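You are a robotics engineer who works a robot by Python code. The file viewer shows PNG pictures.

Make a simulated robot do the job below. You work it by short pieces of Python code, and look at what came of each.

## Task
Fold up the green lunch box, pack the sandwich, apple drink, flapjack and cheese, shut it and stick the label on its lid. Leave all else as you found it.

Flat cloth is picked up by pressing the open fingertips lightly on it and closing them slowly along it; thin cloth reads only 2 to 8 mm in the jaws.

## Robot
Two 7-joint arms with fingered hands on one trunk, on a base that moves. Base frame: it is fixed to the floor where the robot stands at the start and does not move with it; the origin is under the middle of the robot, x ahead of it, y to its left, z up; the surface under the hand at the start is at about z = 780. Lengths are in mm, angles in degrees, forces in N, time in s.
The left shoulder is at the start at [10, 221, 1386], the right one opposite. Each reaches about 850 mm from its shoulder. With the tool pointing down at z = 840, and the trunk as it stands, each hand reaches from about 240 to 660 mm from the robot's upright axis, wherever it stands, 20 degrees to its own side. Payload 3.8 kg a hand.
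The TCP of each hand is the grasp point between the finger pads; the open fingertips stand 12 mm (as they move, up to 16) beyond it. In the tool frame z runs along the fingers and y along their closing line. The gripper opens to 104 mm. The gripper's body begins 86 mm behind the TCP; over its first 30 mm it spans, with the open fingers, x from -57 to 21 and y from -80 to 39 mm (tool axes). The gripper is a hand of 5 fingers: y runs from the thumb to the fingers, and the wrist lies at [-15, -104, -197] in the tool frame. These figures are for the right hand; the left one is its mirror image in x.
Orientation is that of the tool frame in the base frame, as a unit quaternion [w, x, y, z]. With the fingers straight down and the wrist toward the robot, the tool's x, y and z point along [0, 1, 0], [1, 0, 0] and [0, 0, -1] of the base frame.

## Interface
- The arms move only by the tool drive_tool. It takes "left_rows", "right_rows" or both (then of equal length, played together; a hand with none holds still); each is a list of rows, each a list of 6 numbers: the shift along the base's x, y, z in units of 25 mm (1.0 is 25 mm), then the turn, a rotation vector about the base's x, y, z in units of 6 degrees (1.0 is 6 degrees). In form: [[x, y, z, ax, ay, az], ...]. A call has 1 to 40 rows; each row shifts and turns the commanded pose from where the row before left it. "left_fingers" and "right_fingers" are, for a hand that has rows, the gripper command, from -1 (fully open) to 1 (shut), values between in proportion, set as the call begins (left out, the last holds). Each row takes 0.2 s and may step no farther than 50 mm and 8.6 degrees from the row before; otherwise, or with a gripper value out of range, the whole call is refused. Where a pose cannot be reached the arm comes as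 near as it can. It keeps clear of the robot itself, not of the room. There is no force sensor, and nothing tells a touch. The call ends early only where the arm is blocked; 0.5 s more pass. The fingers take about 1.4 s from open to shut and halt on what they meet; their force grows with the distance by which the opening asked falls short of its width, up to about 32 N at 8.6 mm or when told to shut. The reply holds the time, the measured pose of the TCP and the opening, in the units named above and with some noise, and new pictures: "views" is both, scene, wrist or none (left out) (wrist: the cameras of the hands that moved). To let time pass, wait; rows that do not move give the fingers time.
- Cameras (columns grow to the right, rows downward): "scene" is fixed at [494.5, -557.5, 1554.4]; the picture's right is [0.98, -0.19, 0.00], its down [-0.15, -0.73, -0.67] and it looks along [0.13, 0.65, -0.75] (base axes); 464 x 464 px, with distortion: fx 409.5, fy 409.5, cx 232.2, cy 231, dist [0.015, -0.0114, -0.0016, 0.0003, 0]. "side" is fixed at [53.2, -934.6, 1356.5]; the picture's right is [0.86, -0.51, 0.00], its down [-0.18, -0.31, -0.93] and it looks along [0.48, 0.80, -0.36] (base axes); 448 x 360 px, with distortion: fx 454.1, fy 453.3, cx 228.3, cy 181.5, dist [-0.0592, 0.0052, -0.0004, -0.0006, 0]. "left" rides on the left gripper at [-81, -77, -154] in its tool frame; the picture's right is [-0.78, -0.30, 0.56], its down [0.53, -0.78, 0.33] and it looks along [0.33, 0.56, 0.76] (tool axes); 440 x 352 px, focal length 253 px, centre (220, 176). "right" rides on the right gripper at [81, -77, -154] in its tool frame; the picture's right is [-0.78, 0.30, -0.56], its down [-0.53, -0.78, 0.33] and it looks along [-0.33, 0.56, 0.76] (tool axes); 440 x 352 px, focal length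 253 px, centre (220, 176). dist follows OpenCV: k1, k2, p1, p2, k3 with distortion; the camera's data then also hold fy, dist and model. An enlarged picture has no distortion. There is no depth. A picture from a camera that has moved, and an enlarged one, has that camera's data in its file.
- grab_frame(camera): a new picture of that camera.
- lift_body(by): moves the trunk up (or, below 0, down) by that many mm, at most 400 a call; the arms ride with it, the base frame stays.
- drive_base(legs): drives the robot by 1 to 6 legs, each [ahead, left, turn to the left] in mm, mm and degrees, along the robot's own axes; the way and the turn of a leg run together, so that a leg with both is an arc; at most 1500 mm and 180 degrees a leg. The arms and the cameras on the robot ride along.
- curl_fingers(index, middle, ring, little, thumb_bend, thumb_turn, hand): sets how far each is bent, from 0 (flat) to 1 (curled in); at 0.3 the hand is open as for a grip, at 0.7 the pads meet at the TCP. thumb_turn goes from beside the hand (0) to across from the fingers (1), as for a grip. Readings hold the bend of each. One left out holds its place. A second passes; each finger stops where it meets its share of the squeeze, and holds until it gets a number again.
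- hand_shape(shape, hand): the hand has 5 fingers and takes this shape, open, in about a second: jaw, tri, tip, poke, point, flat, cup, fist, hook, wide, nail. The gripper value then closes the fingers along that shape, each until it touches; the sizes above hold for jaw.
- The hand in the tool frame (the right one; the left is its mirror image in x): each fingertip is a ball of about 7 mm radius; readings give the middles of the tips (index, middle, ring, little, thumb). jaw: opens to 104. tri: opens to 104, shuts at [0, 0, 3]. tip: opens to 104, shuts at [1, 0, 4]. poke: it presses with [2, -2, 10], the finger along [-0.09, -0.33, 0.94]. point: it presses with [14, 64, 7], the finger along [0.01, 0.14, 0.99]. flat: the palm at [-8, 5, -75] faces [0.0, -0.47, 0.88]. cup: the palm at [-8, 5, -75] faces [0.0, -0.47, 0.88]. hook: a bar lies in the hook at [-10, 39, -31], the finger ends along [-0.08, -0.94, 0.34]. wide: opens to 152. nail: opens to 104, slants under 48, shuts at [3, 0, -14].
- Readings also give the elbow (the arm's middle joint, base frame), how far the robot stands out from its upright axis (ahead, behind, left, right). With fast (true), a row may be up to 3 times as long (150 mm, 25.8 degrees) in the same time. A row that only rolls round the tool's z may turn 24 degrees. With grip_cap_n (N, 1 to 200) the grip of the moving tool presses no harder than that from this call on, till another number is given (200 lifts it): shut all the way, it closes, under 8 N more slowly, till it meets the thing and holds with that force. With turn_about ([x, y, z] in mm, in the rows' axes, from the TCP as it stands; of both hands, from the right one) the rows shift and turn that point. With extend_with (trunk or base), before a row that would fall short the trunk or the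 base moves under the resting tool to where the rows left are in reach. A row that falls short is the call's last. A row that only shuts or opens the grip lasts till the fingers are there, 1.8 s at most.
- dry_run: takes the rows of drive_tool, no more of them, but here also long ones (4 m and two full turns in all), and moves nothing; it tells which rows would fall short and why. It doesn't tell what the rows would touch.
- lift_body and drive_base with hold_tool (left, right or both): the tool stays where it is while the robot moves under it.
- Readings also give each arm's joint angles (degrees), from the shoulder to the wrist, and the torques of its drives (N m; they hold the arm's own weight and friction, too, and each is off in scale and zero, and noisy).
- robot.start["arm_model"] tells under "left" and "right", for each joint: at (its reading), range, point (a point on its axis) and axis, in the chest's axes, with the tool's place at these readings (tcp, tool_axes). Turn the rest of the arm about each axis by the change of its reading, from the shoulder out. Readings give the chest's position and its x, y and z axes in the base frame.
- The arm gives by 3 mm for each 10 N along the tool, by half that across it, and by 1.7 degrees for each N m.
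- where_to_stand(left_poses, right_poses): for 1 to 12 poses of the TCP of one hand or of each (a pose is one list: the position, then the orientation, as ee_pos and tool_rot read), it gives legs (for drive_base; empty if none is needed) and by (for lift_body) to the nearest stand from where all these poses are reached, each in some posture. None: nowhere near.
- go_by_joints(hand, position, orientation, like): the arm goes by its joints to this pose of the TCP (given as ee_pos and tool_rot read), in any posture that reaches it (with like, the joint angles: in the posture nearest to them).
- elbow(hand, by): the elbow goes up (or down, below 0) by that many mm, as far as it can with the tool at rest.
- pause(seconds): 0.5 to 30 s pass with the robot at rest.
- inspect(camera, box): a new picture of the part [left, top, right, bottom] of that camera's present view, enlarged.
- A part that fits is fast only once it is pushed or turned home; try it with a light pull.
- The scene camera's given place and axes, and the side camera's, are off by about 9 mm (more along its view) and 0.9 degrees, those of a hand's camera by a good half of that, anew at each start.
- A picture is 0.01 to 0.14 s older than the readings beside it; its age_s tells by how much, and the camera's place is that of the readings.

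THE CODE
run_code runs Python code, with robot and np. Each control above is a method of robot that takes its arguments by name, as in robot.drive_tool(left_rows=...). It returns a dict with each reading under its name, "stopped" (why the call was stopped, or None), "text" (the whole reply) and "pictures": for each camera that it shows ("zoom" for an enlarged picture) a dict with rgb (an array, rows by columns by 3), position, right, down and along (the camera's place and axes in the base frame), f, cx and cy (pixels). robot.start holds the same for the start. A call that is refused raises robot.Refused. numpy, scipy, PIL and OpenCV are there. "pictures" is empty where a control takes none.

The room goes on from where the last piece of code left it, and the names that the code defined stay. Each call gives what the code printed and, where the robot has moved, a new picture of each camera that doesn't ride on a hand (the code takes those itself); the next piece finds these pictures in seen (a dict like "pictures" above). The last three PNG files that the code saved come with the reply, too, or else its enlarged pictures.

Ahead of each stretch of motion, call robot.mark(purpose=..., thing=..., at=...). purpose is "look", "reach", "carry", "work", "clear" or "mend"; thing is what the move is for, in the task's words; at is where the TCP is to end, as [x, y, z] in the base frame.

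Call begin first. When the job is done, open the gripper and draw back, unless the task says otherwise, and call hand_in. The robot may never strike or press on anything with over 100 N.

Request:
begin()

```text
The code runs in /workdir/runs/start0.
clock: 0.0
left_ee_pos: [427.9, 299.7, 951.7]
left_tool_rot: [0.001, 0.707, 0.707, 0.0]
left_width: 103.8
left_shape: jaw
left_bend: [0.3, 0.3, 0.3, 0.3, 0.3, 0.97]
left_fingertips: [[-6.5, 58.3, 3.3], [11.5, 58.6, 4.9], [27.9, 60.1, 0.6], [43.5, 57.3, -19.5], [-0.3, -58.9, 2.2]]
left_joint angles: [-9.1, 25.3, 1.0, 110.4, 20.3, -63.1, 8.6]
left_joint torques: [5.46, 3.05, 3.1, 5.77, -0.07, 0.65, -0.02]
left_elbow: [-1.8, 347.3, 1121.7]
right_ee_pos: [526.2, -112.7, 933.9]
right_tool_rot: [0.0, 0.707, 0.707, 0.0]
right_width: 103.6
right_shape: jaw
right_bend: [0.3, 0.3, 0.3, 0.3, 0.3, 0.97]
right_fingertips: [[6.2, 57.9, 3.1], [-10.8, 59.1, 3.5], [-28.1, 58.8, 0.2], [-43.4, 57.0, -18.7], [-0.2, -59.1, 2.7]]
right_joint angles: [18.6, 13.6, -29.8, 87.0, 2.3, -64.3, 31.5]
right_joint torques: [11.74, -0.2, 2.39, 6.89, -0.3, 0.67, -0.05]
right_elbow: [128.4, -275.6, 1120.4]
trunk travel left (down, up): [-456.0, 0.0]
robot x, y, heading: [0.6, 0.9, -0.2]
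stands out: [601.0, 320.0, 412.0, 347.0]
chest position: [-30.3, -0.9, 1385.0]
chest axes: [[1.0, 0.0, -0.0002], [0.0, 1.0, 0.0], [0.0002, 0.0, 1.0]]
at 0 s; pictures: scene, side
```

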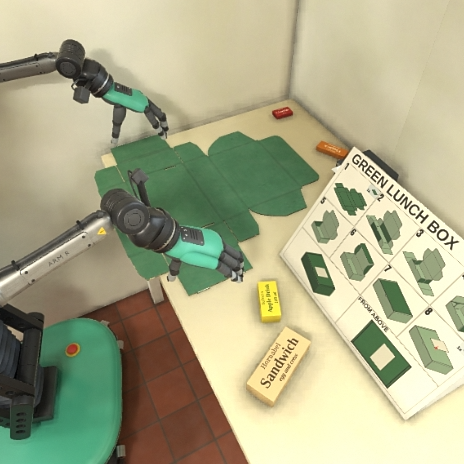

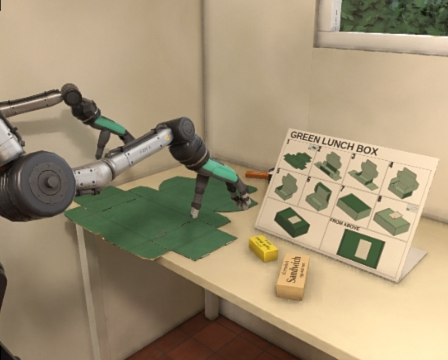

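```python
from PIL import Image
import cv2
print(robot.start.keys())
def save(p,name):
    Image.fromarray(np.asarray(p['rgb']).astype(np.uint8)).save(name)
r=robot.inspect(camera='side',box=[250,120,430,290]); print(r['text']); save(r['pictures']['zoom'],'a.png'); print(r['pictures']['zoom']['rgb'].shape)
r=robot.inspect(camera='scene',box=[270,140,464,420]); save(r['pictures']['zoom'],'b.png')
r=robot.inspect(camera='scene',box=[80,90,350,320]); save(r['pictures']['zoom'],'c.png')
```

```text
dict_keys(['stopped', 'text', 'clock', 'left_ee_pos', 'left_tool_rot', 'left_width', 'left_shape', 'left_bend', 'left_fingertips', 'left_joint angles', 'left_joint torques', 'left_elbow', 'right_ee_pos', 'right_tool_rot', 'right_width', 'right_shape', 'right_bend', 'right_fingertips', 'right_joint angles', 'right_joint torques', 'right_elbow', 'trunk travel left (down, up)', 'robot x, y, heading', 'stands out', 'chest position', 'chest axes', 'pictures', 'arm_model'])
2.07 times; it has an f, cx and cy of its own
(358, 448, 3)
at 0 s; pictures: a.png, b.png, c.png
```

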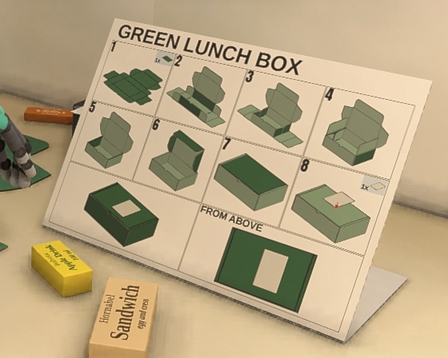

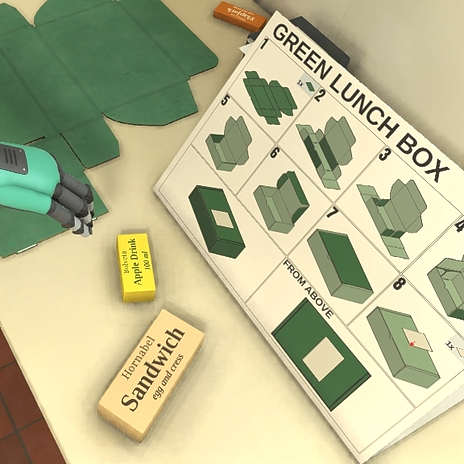

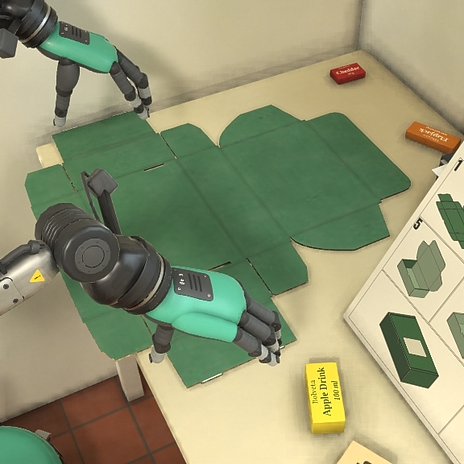

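```python
def zoom(cam,box,name=None,scale=2):
    r=robot.inspect(camera=cam,box=box); p=r['pictures']['zoom']
    if name:
        im=Image.fromarray(np.asarray(p['rgb']).astype(np.uint8))
        im=im.resize((im.width*scale,im.height*scale),Image.LANCZOS); im.save(name)
    return p
zoom('side',[275,142,350,202],'a.png')
zoom('side',[340,150,425,218],'b.png')
zoom('side',[268,170,343,230],'c.png')
```

```text
at 0 s; pictures: a.png, b.png, c.png
```

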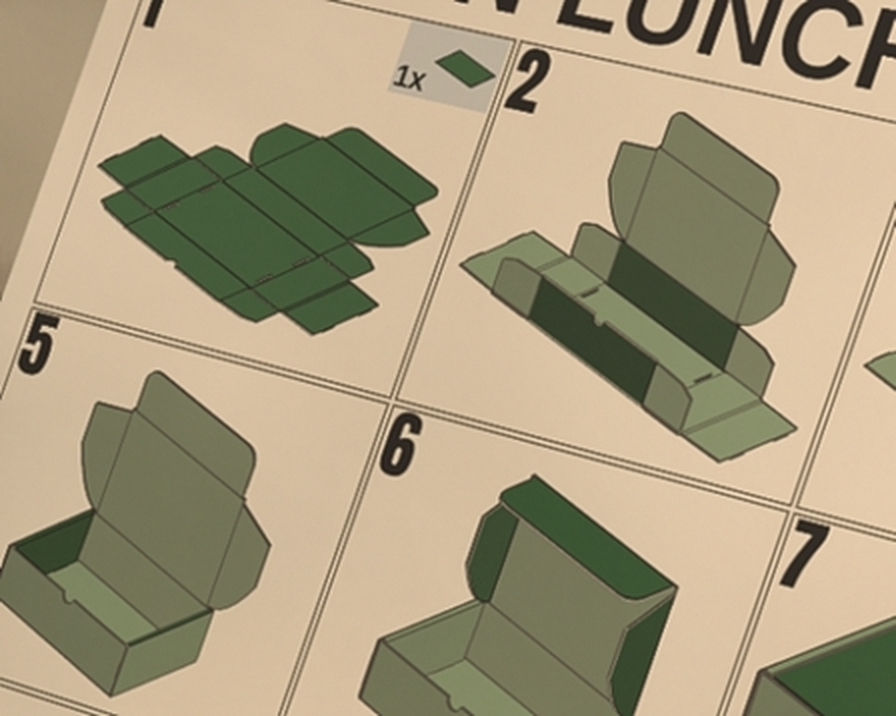

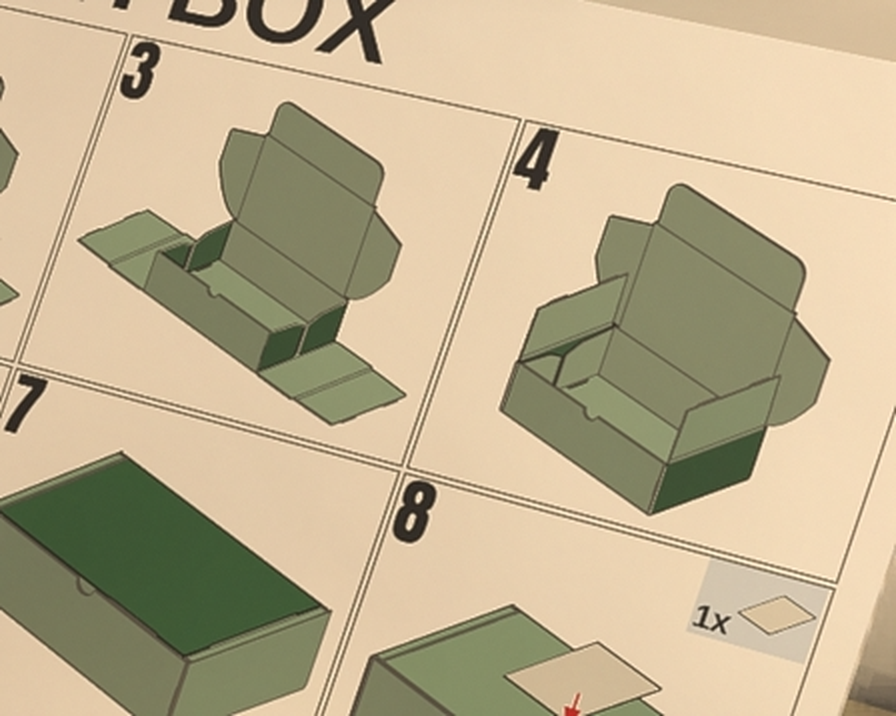

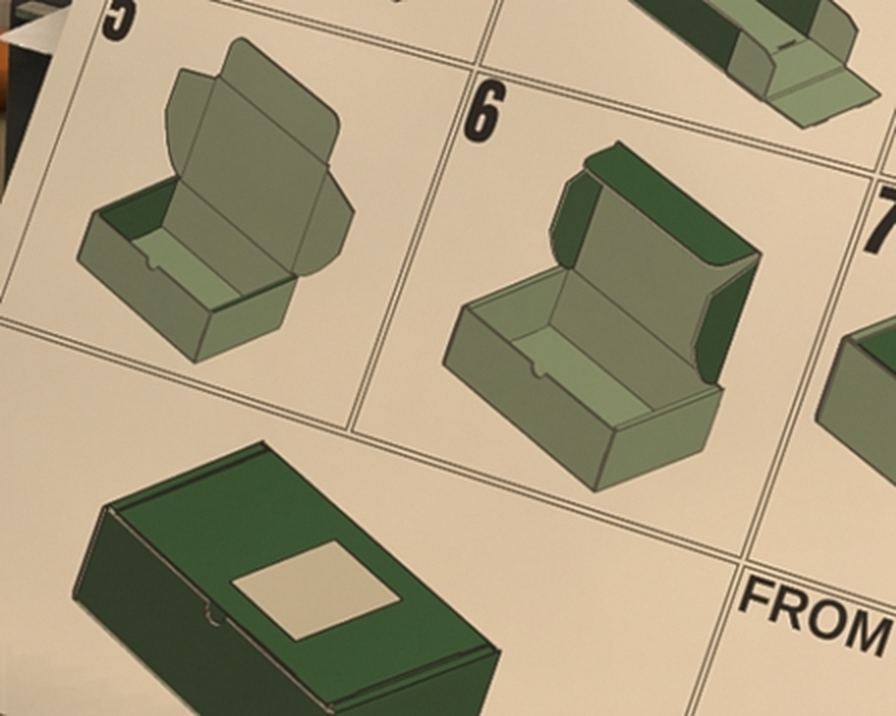

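```python
zoom('side',[330,185,415,275],'a.png')
def grab(cam,name=None,scale=2):
    r=robot.grab_frame(camera=cam); p=r['pictures'][cam]
    if name:
        im=Image.fromarray(np.asarray(p['rgb']).astype(np.uint8))
        im=im.resize((im.width*scale,im.height*scale),Image.LANCZOS); im.save(name)
    return p
L0=grab('left','b.png'); R0=grab('right','c.png')
print({k:v for k,v in L0.items() if k!='rgb'})
print({k:v for k,v in robot.start['pictures']['scene'].items() if k!='rgb'})
print(robot.start['arm_model'])
```

```text
{'position': array([ 352.5,  217.3, 1105.5]), 'right': array([-0.2971, -0.7755, -0.5571]), 'down': array([-0.7754,  0.5364, -0.3331]), 'along': array([ 0.5572,  0.333 , -0.7607]), 'f': 253.4, 'cx': 220.0, 'cy': 176.0, 'age_s': 0.038}
{'position': array([ 494.5, -557.5, 1554.4]), 'right': array([ 0.9808, -0.1949,  0.    ]), 'down': array([-0.1455, -0.7322, -0.6653]), 'along': array([ 0.1297,  0.6526, -0.7465]), 'f': 409.5, 'cx': 232.2, 'cy': 231.0, 'fy': 409.5, 'dist': array([ 0.015 , -0.0114, -0.0016,  0.0003,  0.    ]), 'model': 'radial', 'age_s': 0.094}
{'left': {'at': [-9.13, 25.3, 1.0, 110.37, 20.26, -63.09, 8.64], 'range': [[-66.0, 170.0], [-23.0, 147.0], [-147.0, 147.0], [2.0, 144.0], [-164.0, 164.0], [-115.0, 115.0], [-172.0, 172.0]], 'point': [[39.8, 152.0, 0.3], [39.8, 221.0, 0.3], [27.3, 258.5, -77.9], [27.2, 346.3, -264.9], [135.9, 344.3, -273.4], [353.7, 314.4, -235.7], [386.8, 314.4, -279.6]], 'axis': [[0.0, -1.0, 0.0], [0.9874, 0.0, -0.1585], [0.1433, -0.4274, 0.8926], [-0.0505, -0.9039, -0.4247], [-0.9764, 0.134, -0.1691], [-0.12, -0.9886, -0.0905], [-0.6019, -0.0001, 0.7986]], 'slides': [False, False, False, False, False, False, False], 'tcp': [458.1, 299.4, -433.0], 'tool_axes': [[0.0, 1.0, 0.0001], [1.0, 0.0, 0.0], [0.0, 0.0001,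 -1.0]]}, 'right': {'at': [18.56, 13.58, -29.82, 86.97, 2.28, -64.32, 31.46], 'range': [[-66.0, 170.0], [-23.0, 147.0], [-147.0, 147.0], [2.0, 144.0], [-164.0, 164.0], [-115.0, 115.0], [-172.0, 172.0]], 'point': [[39.8, -152.1, 0.3], [39.8, -221.2, 0.2], [66.9, -241.7, -80.5], [155.6, -275.4, -263.9], [255.2, -233.8, -279.2], [450.3, -128.9, -253.1], [483.5, -128.9, -297.1]], 'axis': [[0.0, -1.0, 0.0], [-0.948, 0.0, -0.3184], [0.3095, -0.2347, -0.9215], [0.4065, -0.8434, 0.3514], [0.8748, 0.4703, 0.1167], [0.4167, -0.8531, 0.3141], [0.6019, 0.0, -0.7986]], 'slides': [False, False, False, False, False, False, False], 'tcp': [554.8, -113.9, -450.4], 'tool_axes': [[0.0, 1.0, 0.0], [1.0, 0.0, 0.0001], [0.0001, 0.0, -1.0]]}}
at 0 s; pictures: a.png, b.png, c.png
```

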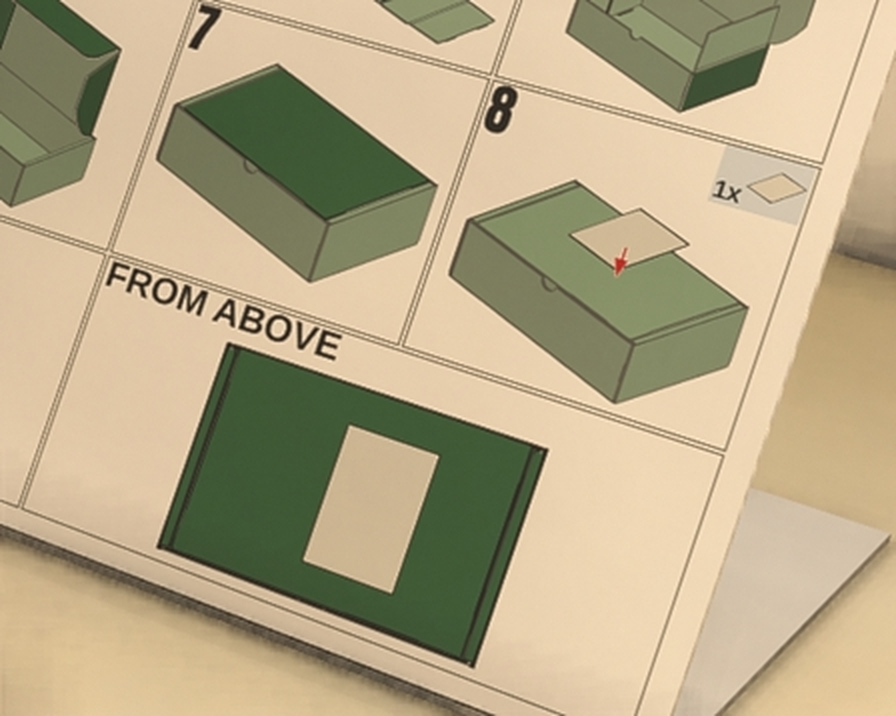

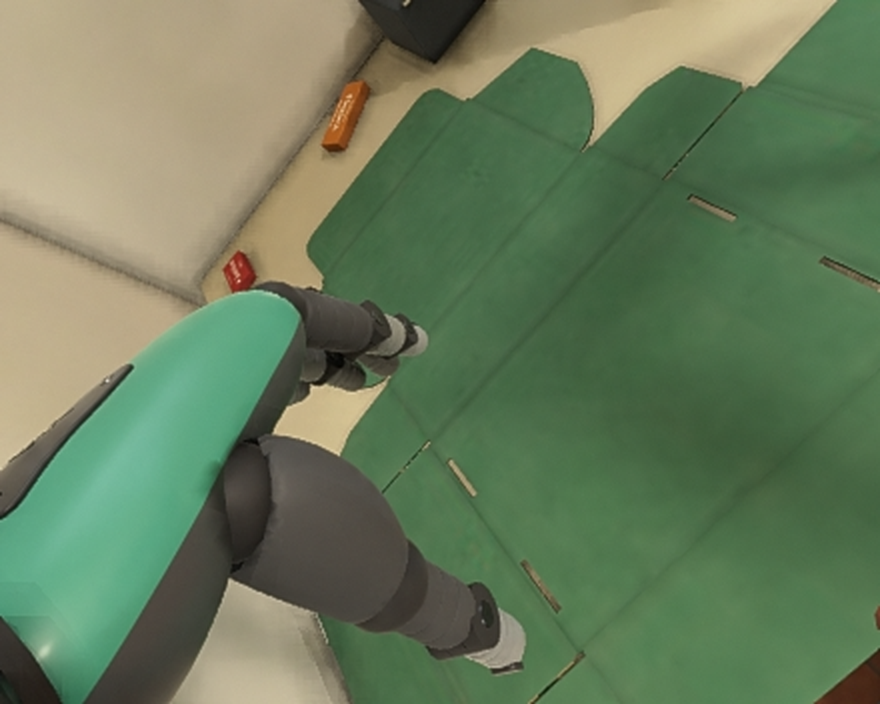

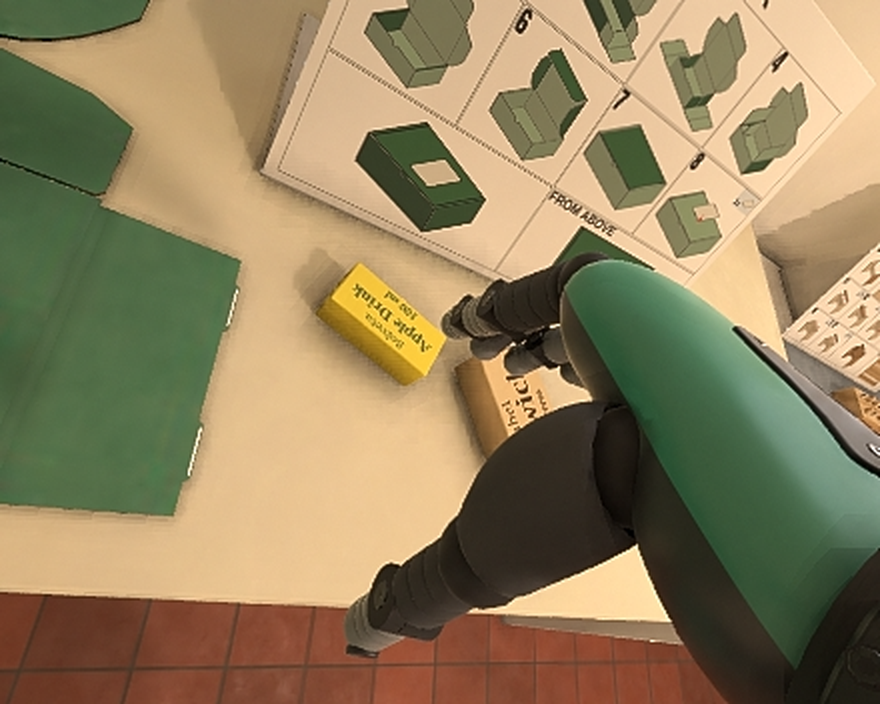

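```python
def proj(p,X):
    X=np.atleast_2d(np.asarray(X,float)); d=X-p['position']
    z=d@p['along']; x=d@p['right']/z; y=d@p['down']/z
    if p.get('dist') is not None:
        k1,k2,p1,p2,k3=p['dist']; r2=x*x+y*y; f=1+k1*r2+k2*r2**2+k3*r2**3
        x,y=x*f+2*p1*x*y+p2*(r2+2*x*x), y*f+p1*(r2+2*y*y)+2*p2*x*y
    uv=np.stack([p['f']*x+p['cx'],p.get('fy',p['f'])*y+p['cy']],1)
    uv[z<=0]=-1e4
    return uv
def ray(p,u,v):
    x=(u-p['cx'])/p['f']; y=(v-p['cy'])/p.get('fy',p['f'])
    if p.get('dist') is not None:
        xy=cv2.undistortPoints(np.array([[[x,y]]],float),np.eye(3),np.array(p['dist'],float))[0,0]; x,y=xy
    d=p['along']+x*p['right']+y*p['down']; return d/np.linalg.norm(d)
def onz(p,u,v,z=780):
    d=ray(p,u,v); return p['position']+d*(z-p['position'][2])/d[2]
def tri(obs):
    A=np.zeros((3,3));b=np.zeros(3)
    for p,u,v in obs:
        d=ray(p,u,v); M=np.eye(3)-np.outer(d,d); A+=M; b+=M@p['position']
    X=np.linalg.solve(A,b)
    return X,[float(np.linalg.norm(np.cross(X-p['position'],ray(p,u,v)))) for p,u,v in obs]
def ortho(p,xr,yr,z=780,s=1.0,name=None,grid=50):
    # image: up = +x, left = +y
    xs=np.arange(xr[1],xr[0],-1/s); ys=np.arange(yr[1],yr[0],-1/s)
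    Y,X=np.meshgrid(ys,xs); P=np.stack([X.ravel(),Y.ravel(),np.full(X.size,z)],1)
    uv=proj(p,P).astype(np.float32)
    im=cv2.remap(np.asarray(p['rgb']).astype(np.uint8),uv[:,0].reshape(X.shape)-0.5,uv[:,1].reshape(X.shape)-0.5,cv2.INTER_CUBIC)
    if grid:
        for x in range(int(np.ceil(xr[0]/grid))*grid,int(xr[1]),grid):
            r_=int((xr[1]-x)*s); cv2.putText(im,str(x),(2,r_-2),0,0.4,(255,0,255),1)
            for y in range(int(np.ceil(yr[0]/grid))*grid,int(yr[1]),grid):
                c=int((yr[1]-y)*s); cv2.drawMarker(im,(c,r_),(255,0,255),cv2.MARKER_CROSS,5,1)
        for y in range(int(np.ceil(yr[0]/grid))*grid,int(yr[1]),grid):
            c=int((yr[1]-y)*s); cv2.putText(im,str(y),(c-10,12),0,0.4,(255,0,255),1)
    if name: Image.fromarray(im).save(name)
    return im
S0=robot.start['pictures']['scene']; D0=robot.start['pictures']['side']
Sz=zoom('scene',[80,90,350,360])
ortho(Sz,(250,1050),(-350,550),s=1.1,name='a.png')
ortho(L0,(250,1050),(-350,550),s=1.1,name='b.png')
ortho(R0,(250,1050),(-350,550),s=1.1,name='c.png')
```

```text
at 0 s; pictures: a.png, b.png, c.png
```

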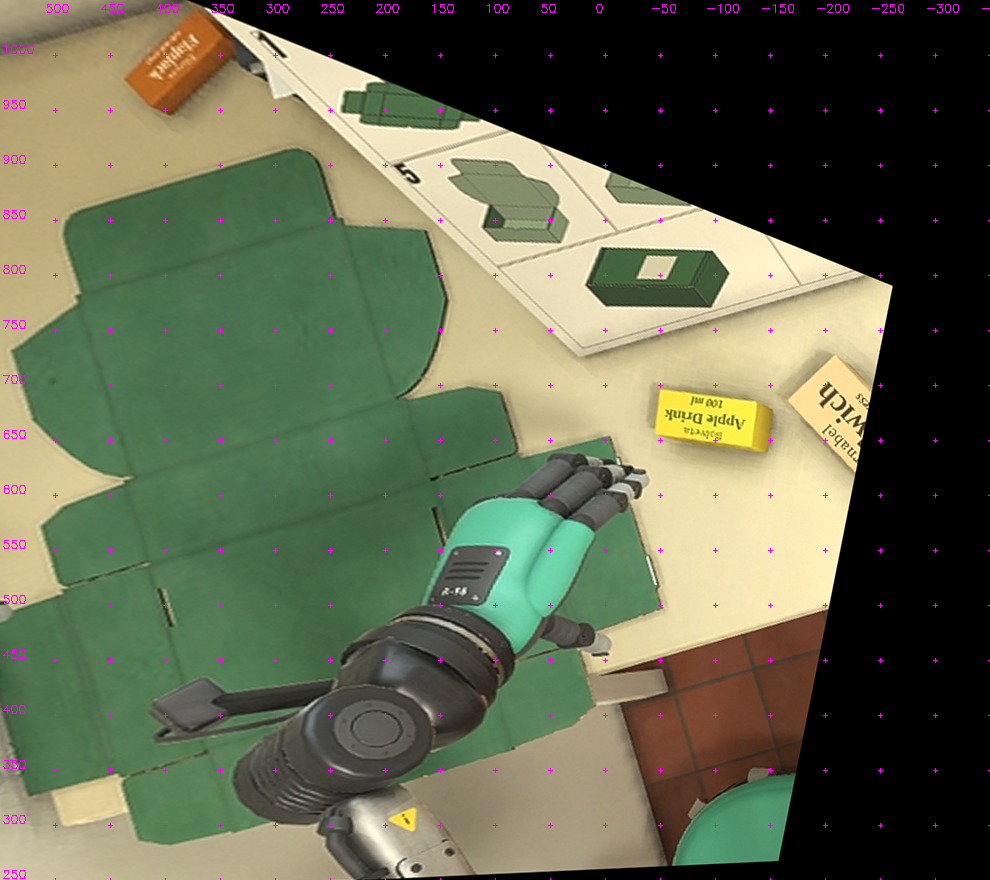

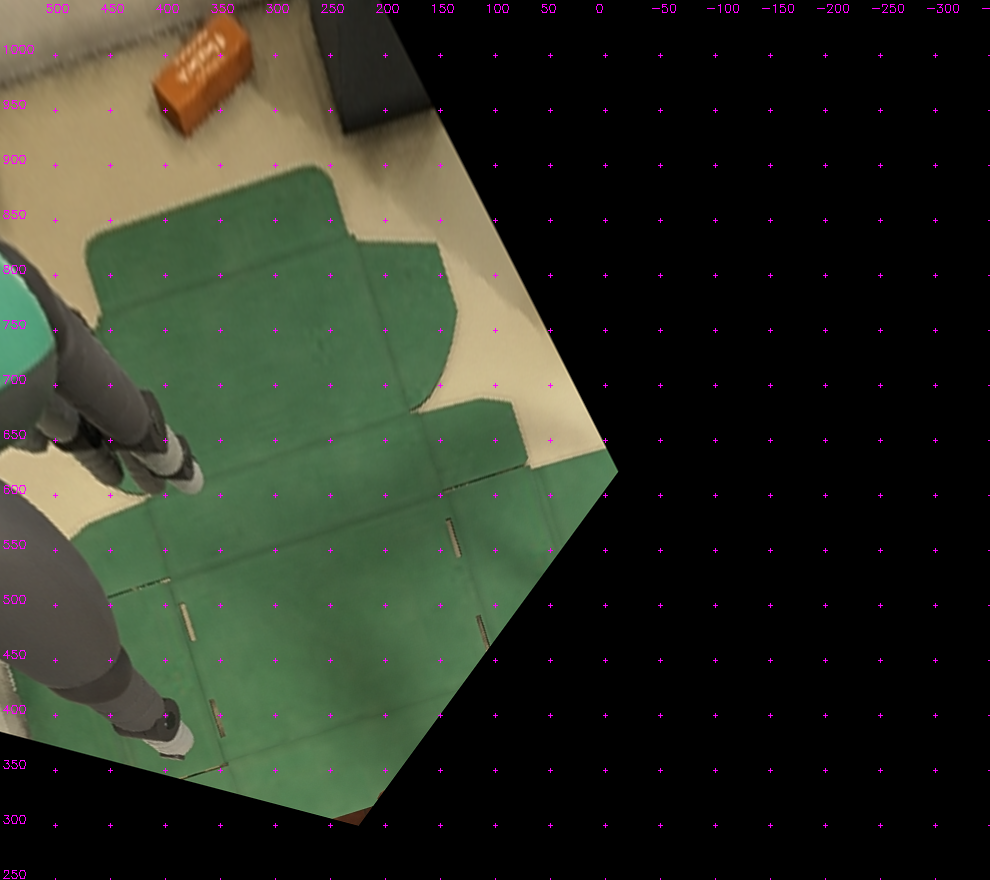

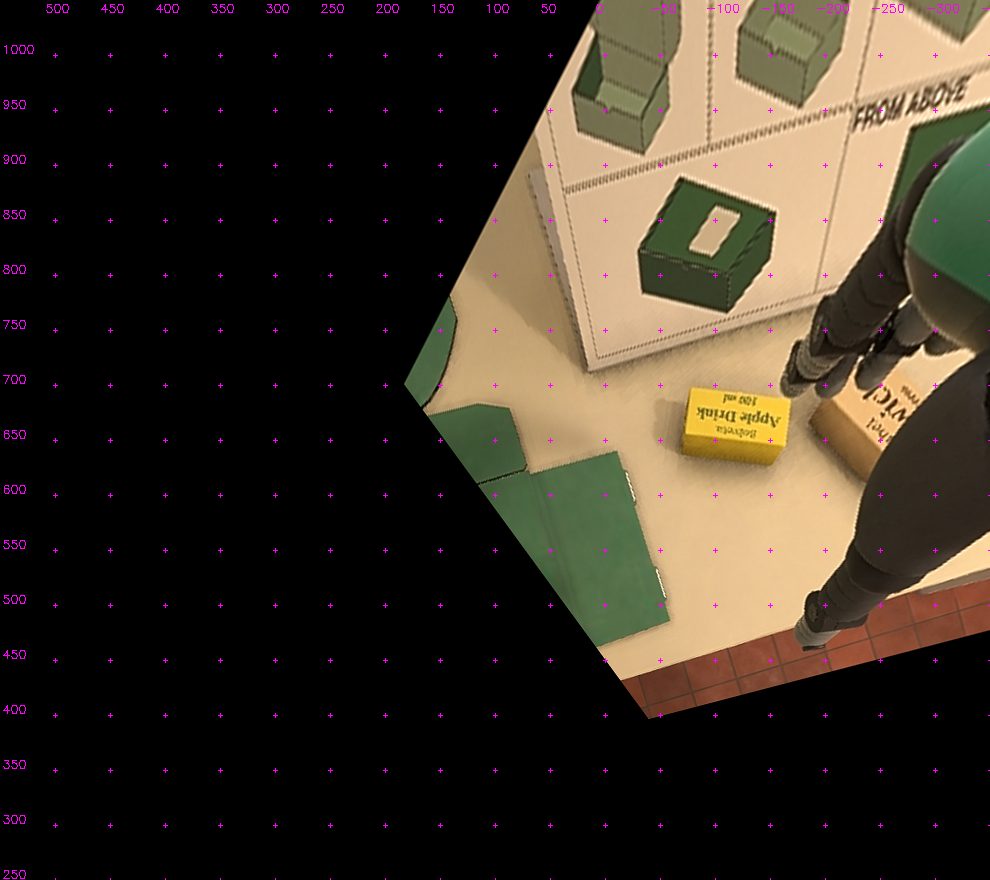

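```python
zoom('scene',[300,120,400,220],'a.png')
zoom('side',[40,150,290,290],'b.png')
zoom('left',[150,0,290,100],'c.png')
```

```text
at 0 s; pictures: a.png, b.png, c.png
```

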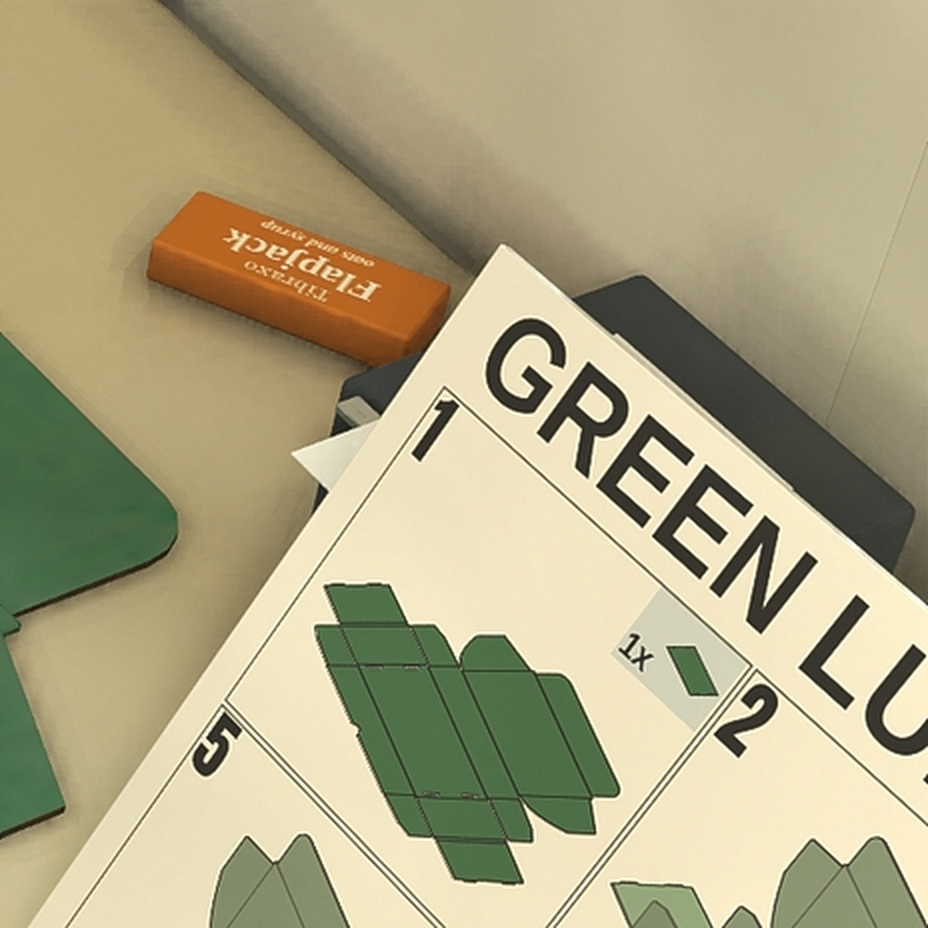

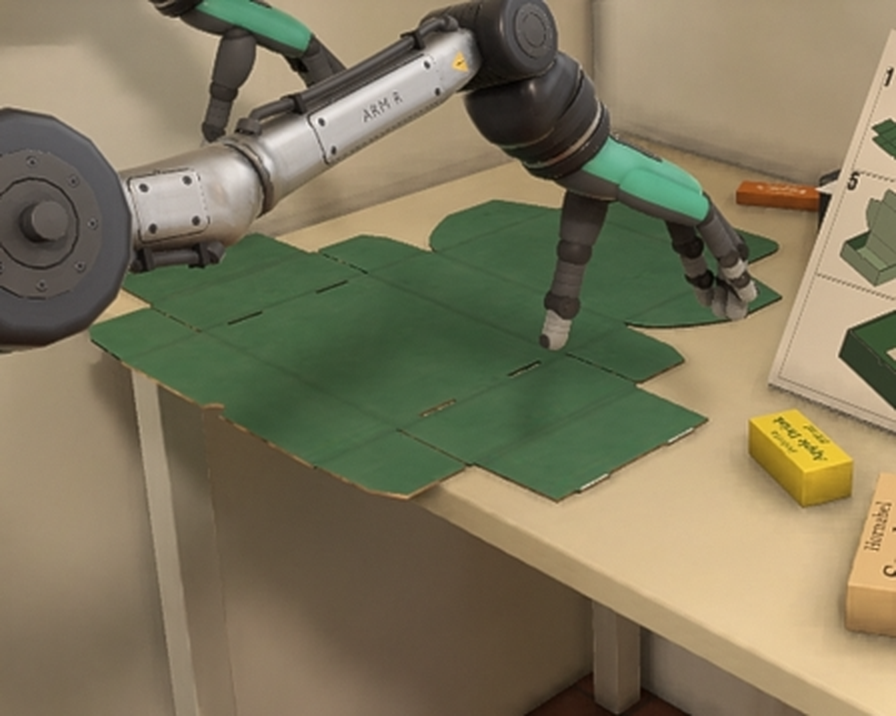

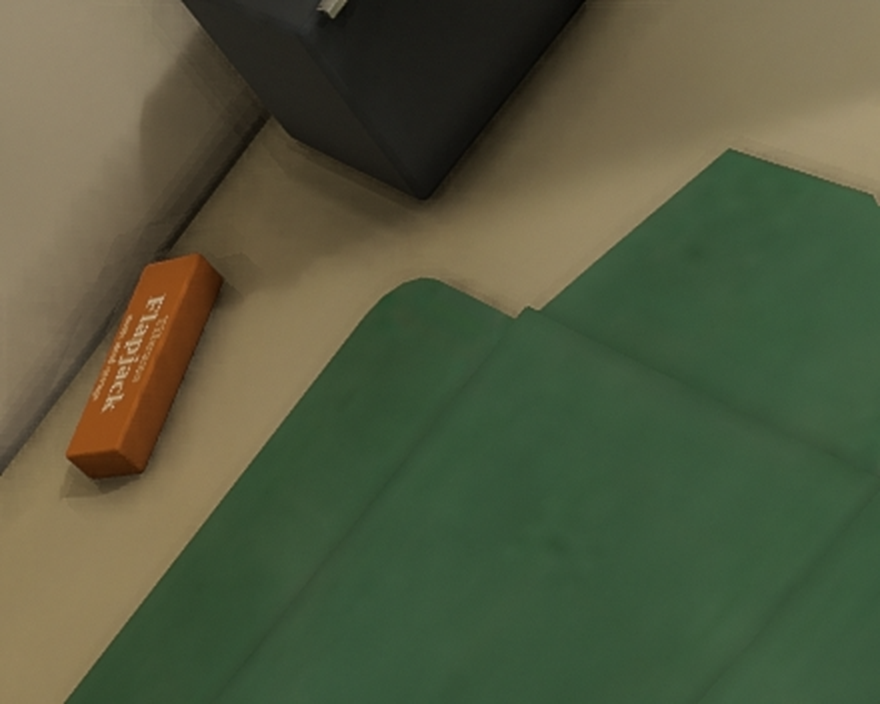

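```python
zoom('scene',[85,120,205,240],'a.png')
zoom('scene',[240,85,360,205],'b.png')
zoom('side',[200,140,300,220],'c.png')
```

```text
at 0 s; pictures: a.png, b.png, c.png
```

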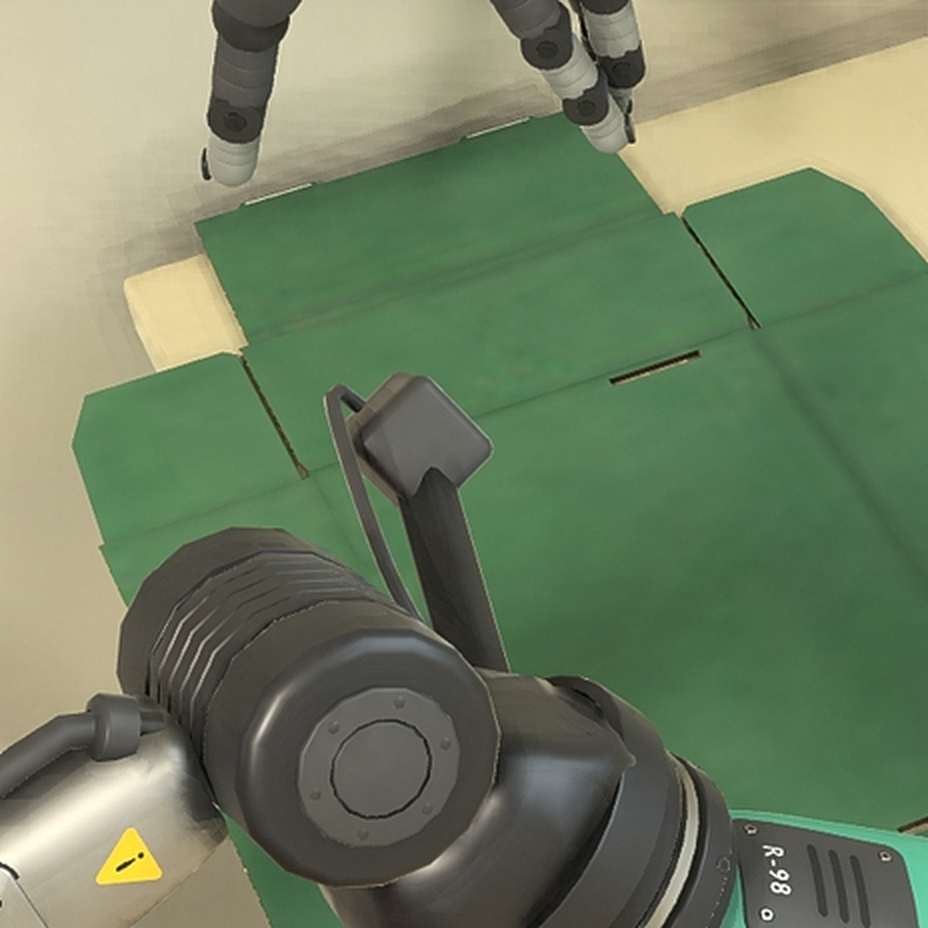

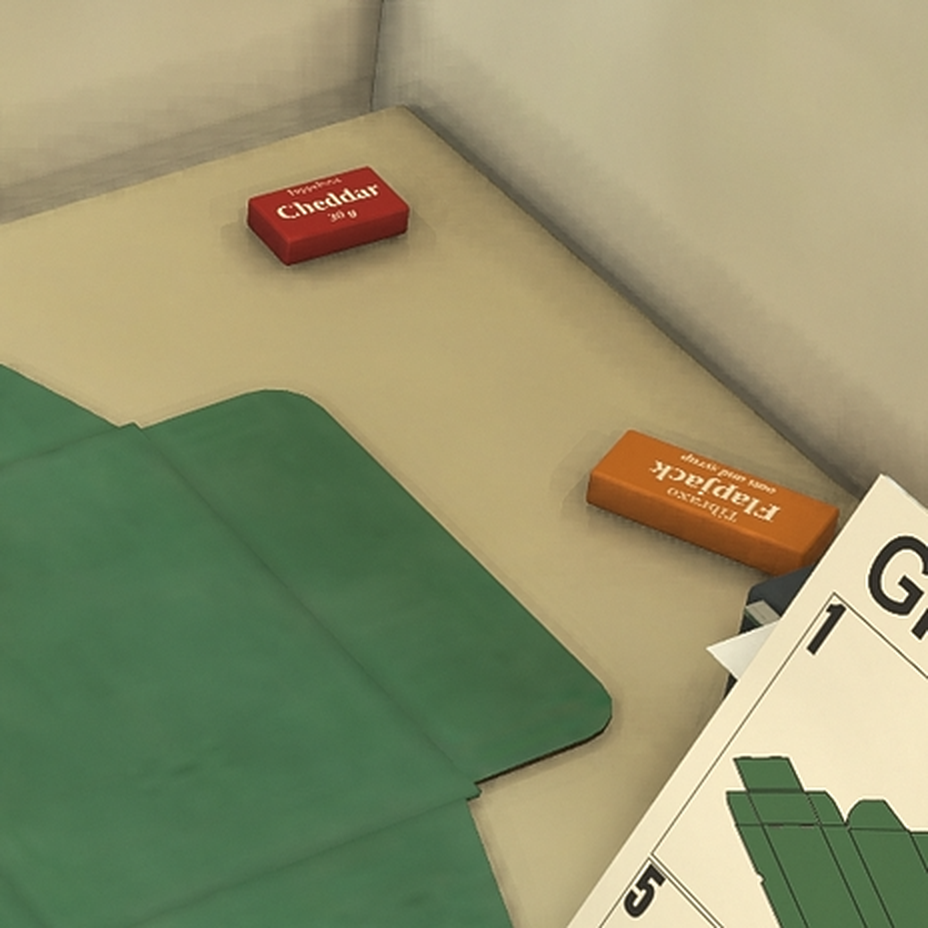

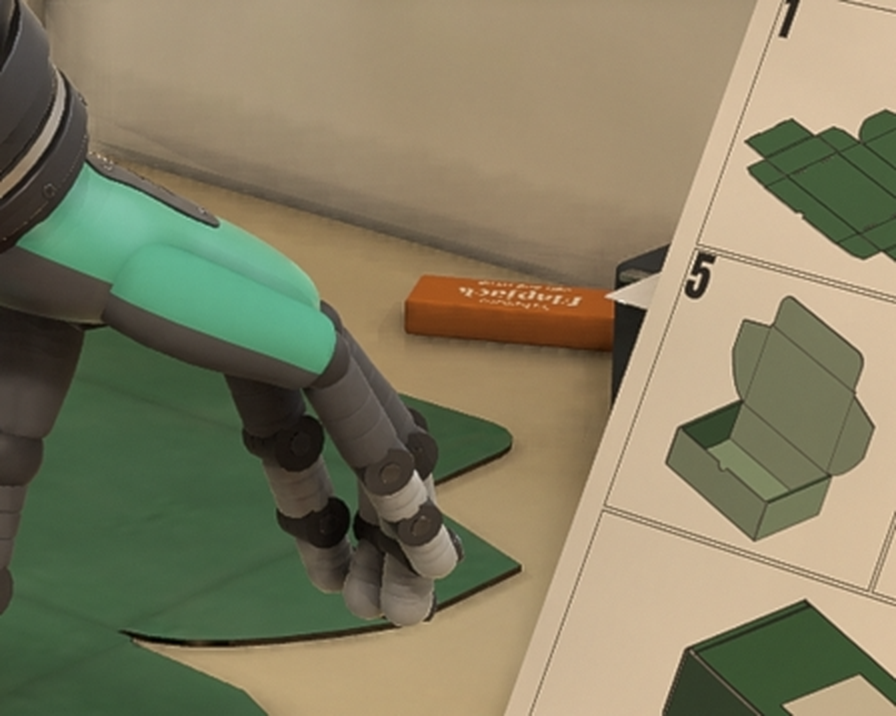

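```python
Za=zoom('scene',[0,240,200,440],'a.png')
Zb=zoom('side',[40,170,160,266],'b.png')
Zc=zoom('side',[130,190,250,286],'c.png')
print(onz(S0,150,290,0),onz(S0,85,318,0))
```

```text
[331.91652635 524.13212504   0.        ] [ 50.9594321  435.22891421   0.        ]
at 0 s; pictures: a.png, b.png, c.png
```

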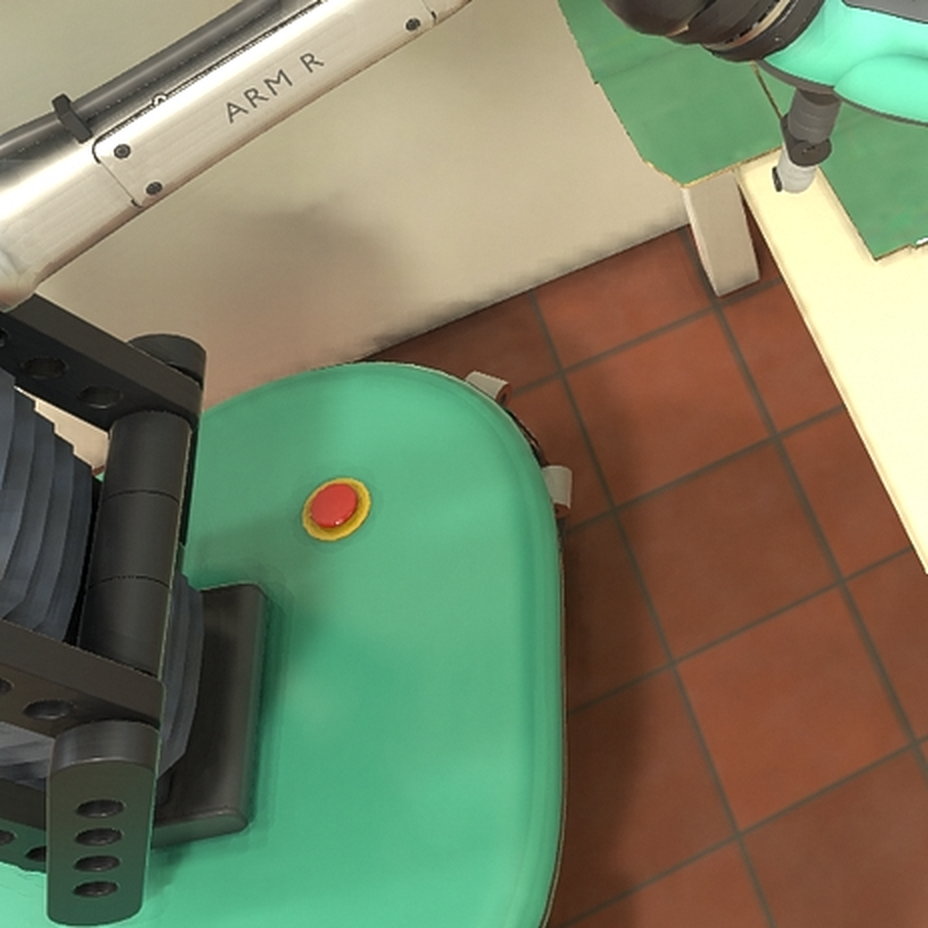

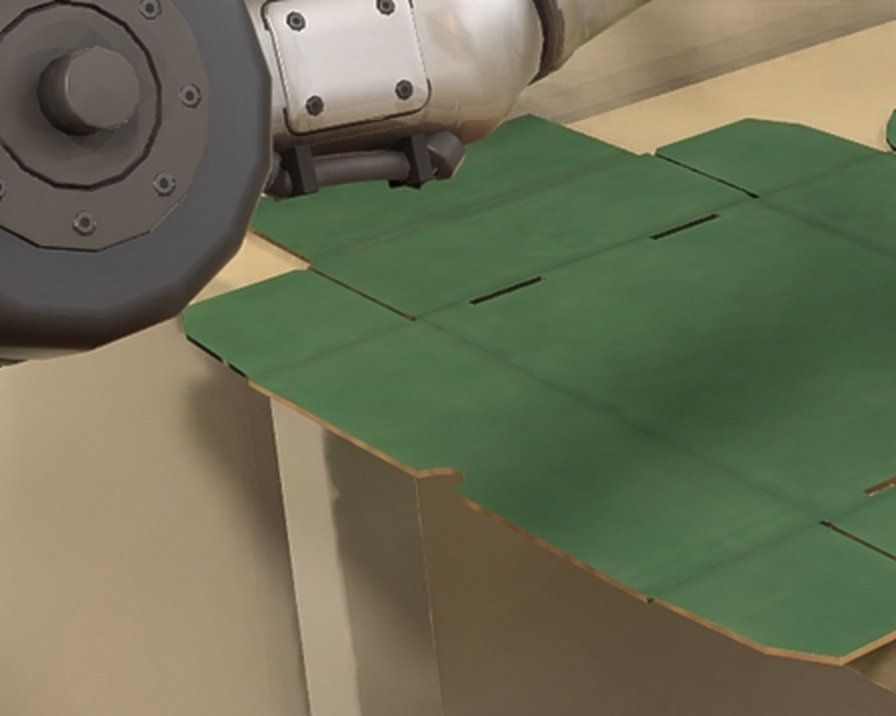

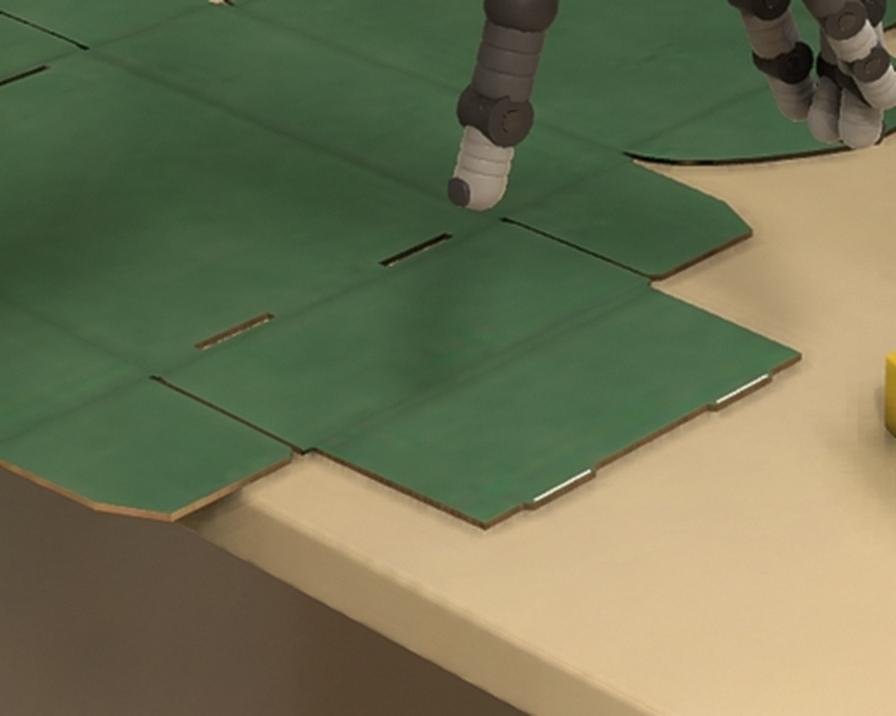

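```python
Z1=zoom('side',[175,190,215,222],'a.png')
Z2=zoom('side',[222,185,262,217],'b.png')
Z3=zoom('right',[150,270,230,334],'c.png')
```

```text
at 0 s; pictures: a.png, b.png, c.png
```

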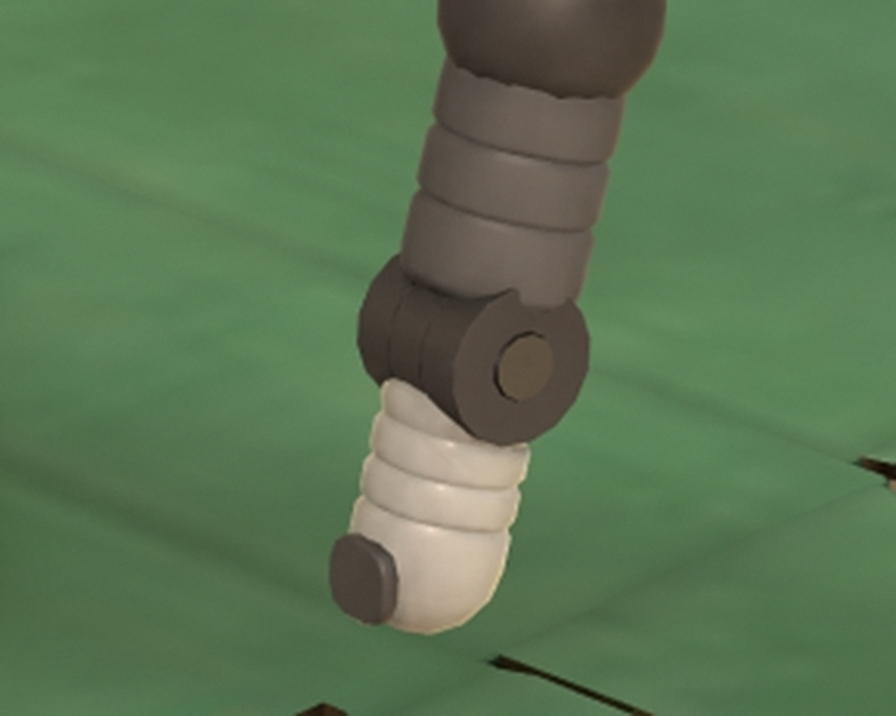

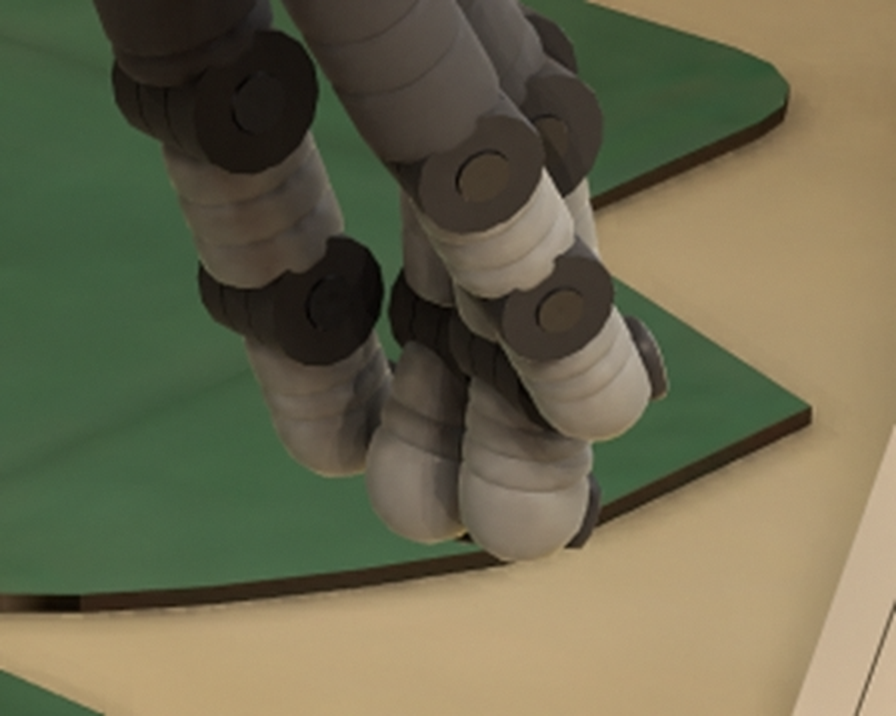

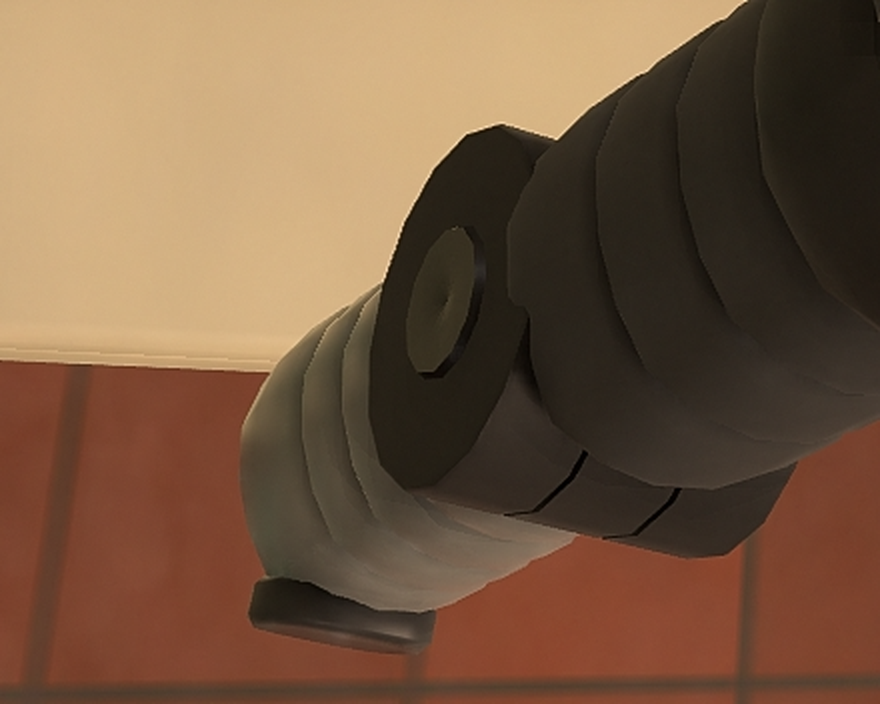

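```python
La=zoom('left',[280,10,440,138],'a.png')
Lb=zoom('left',[170,190,370,350],'b.png')
Ra=zoom('right',[0,0,170,136],'c.png')
```

```text
at 0 s; pictures: a.png, b.png, c.png
```

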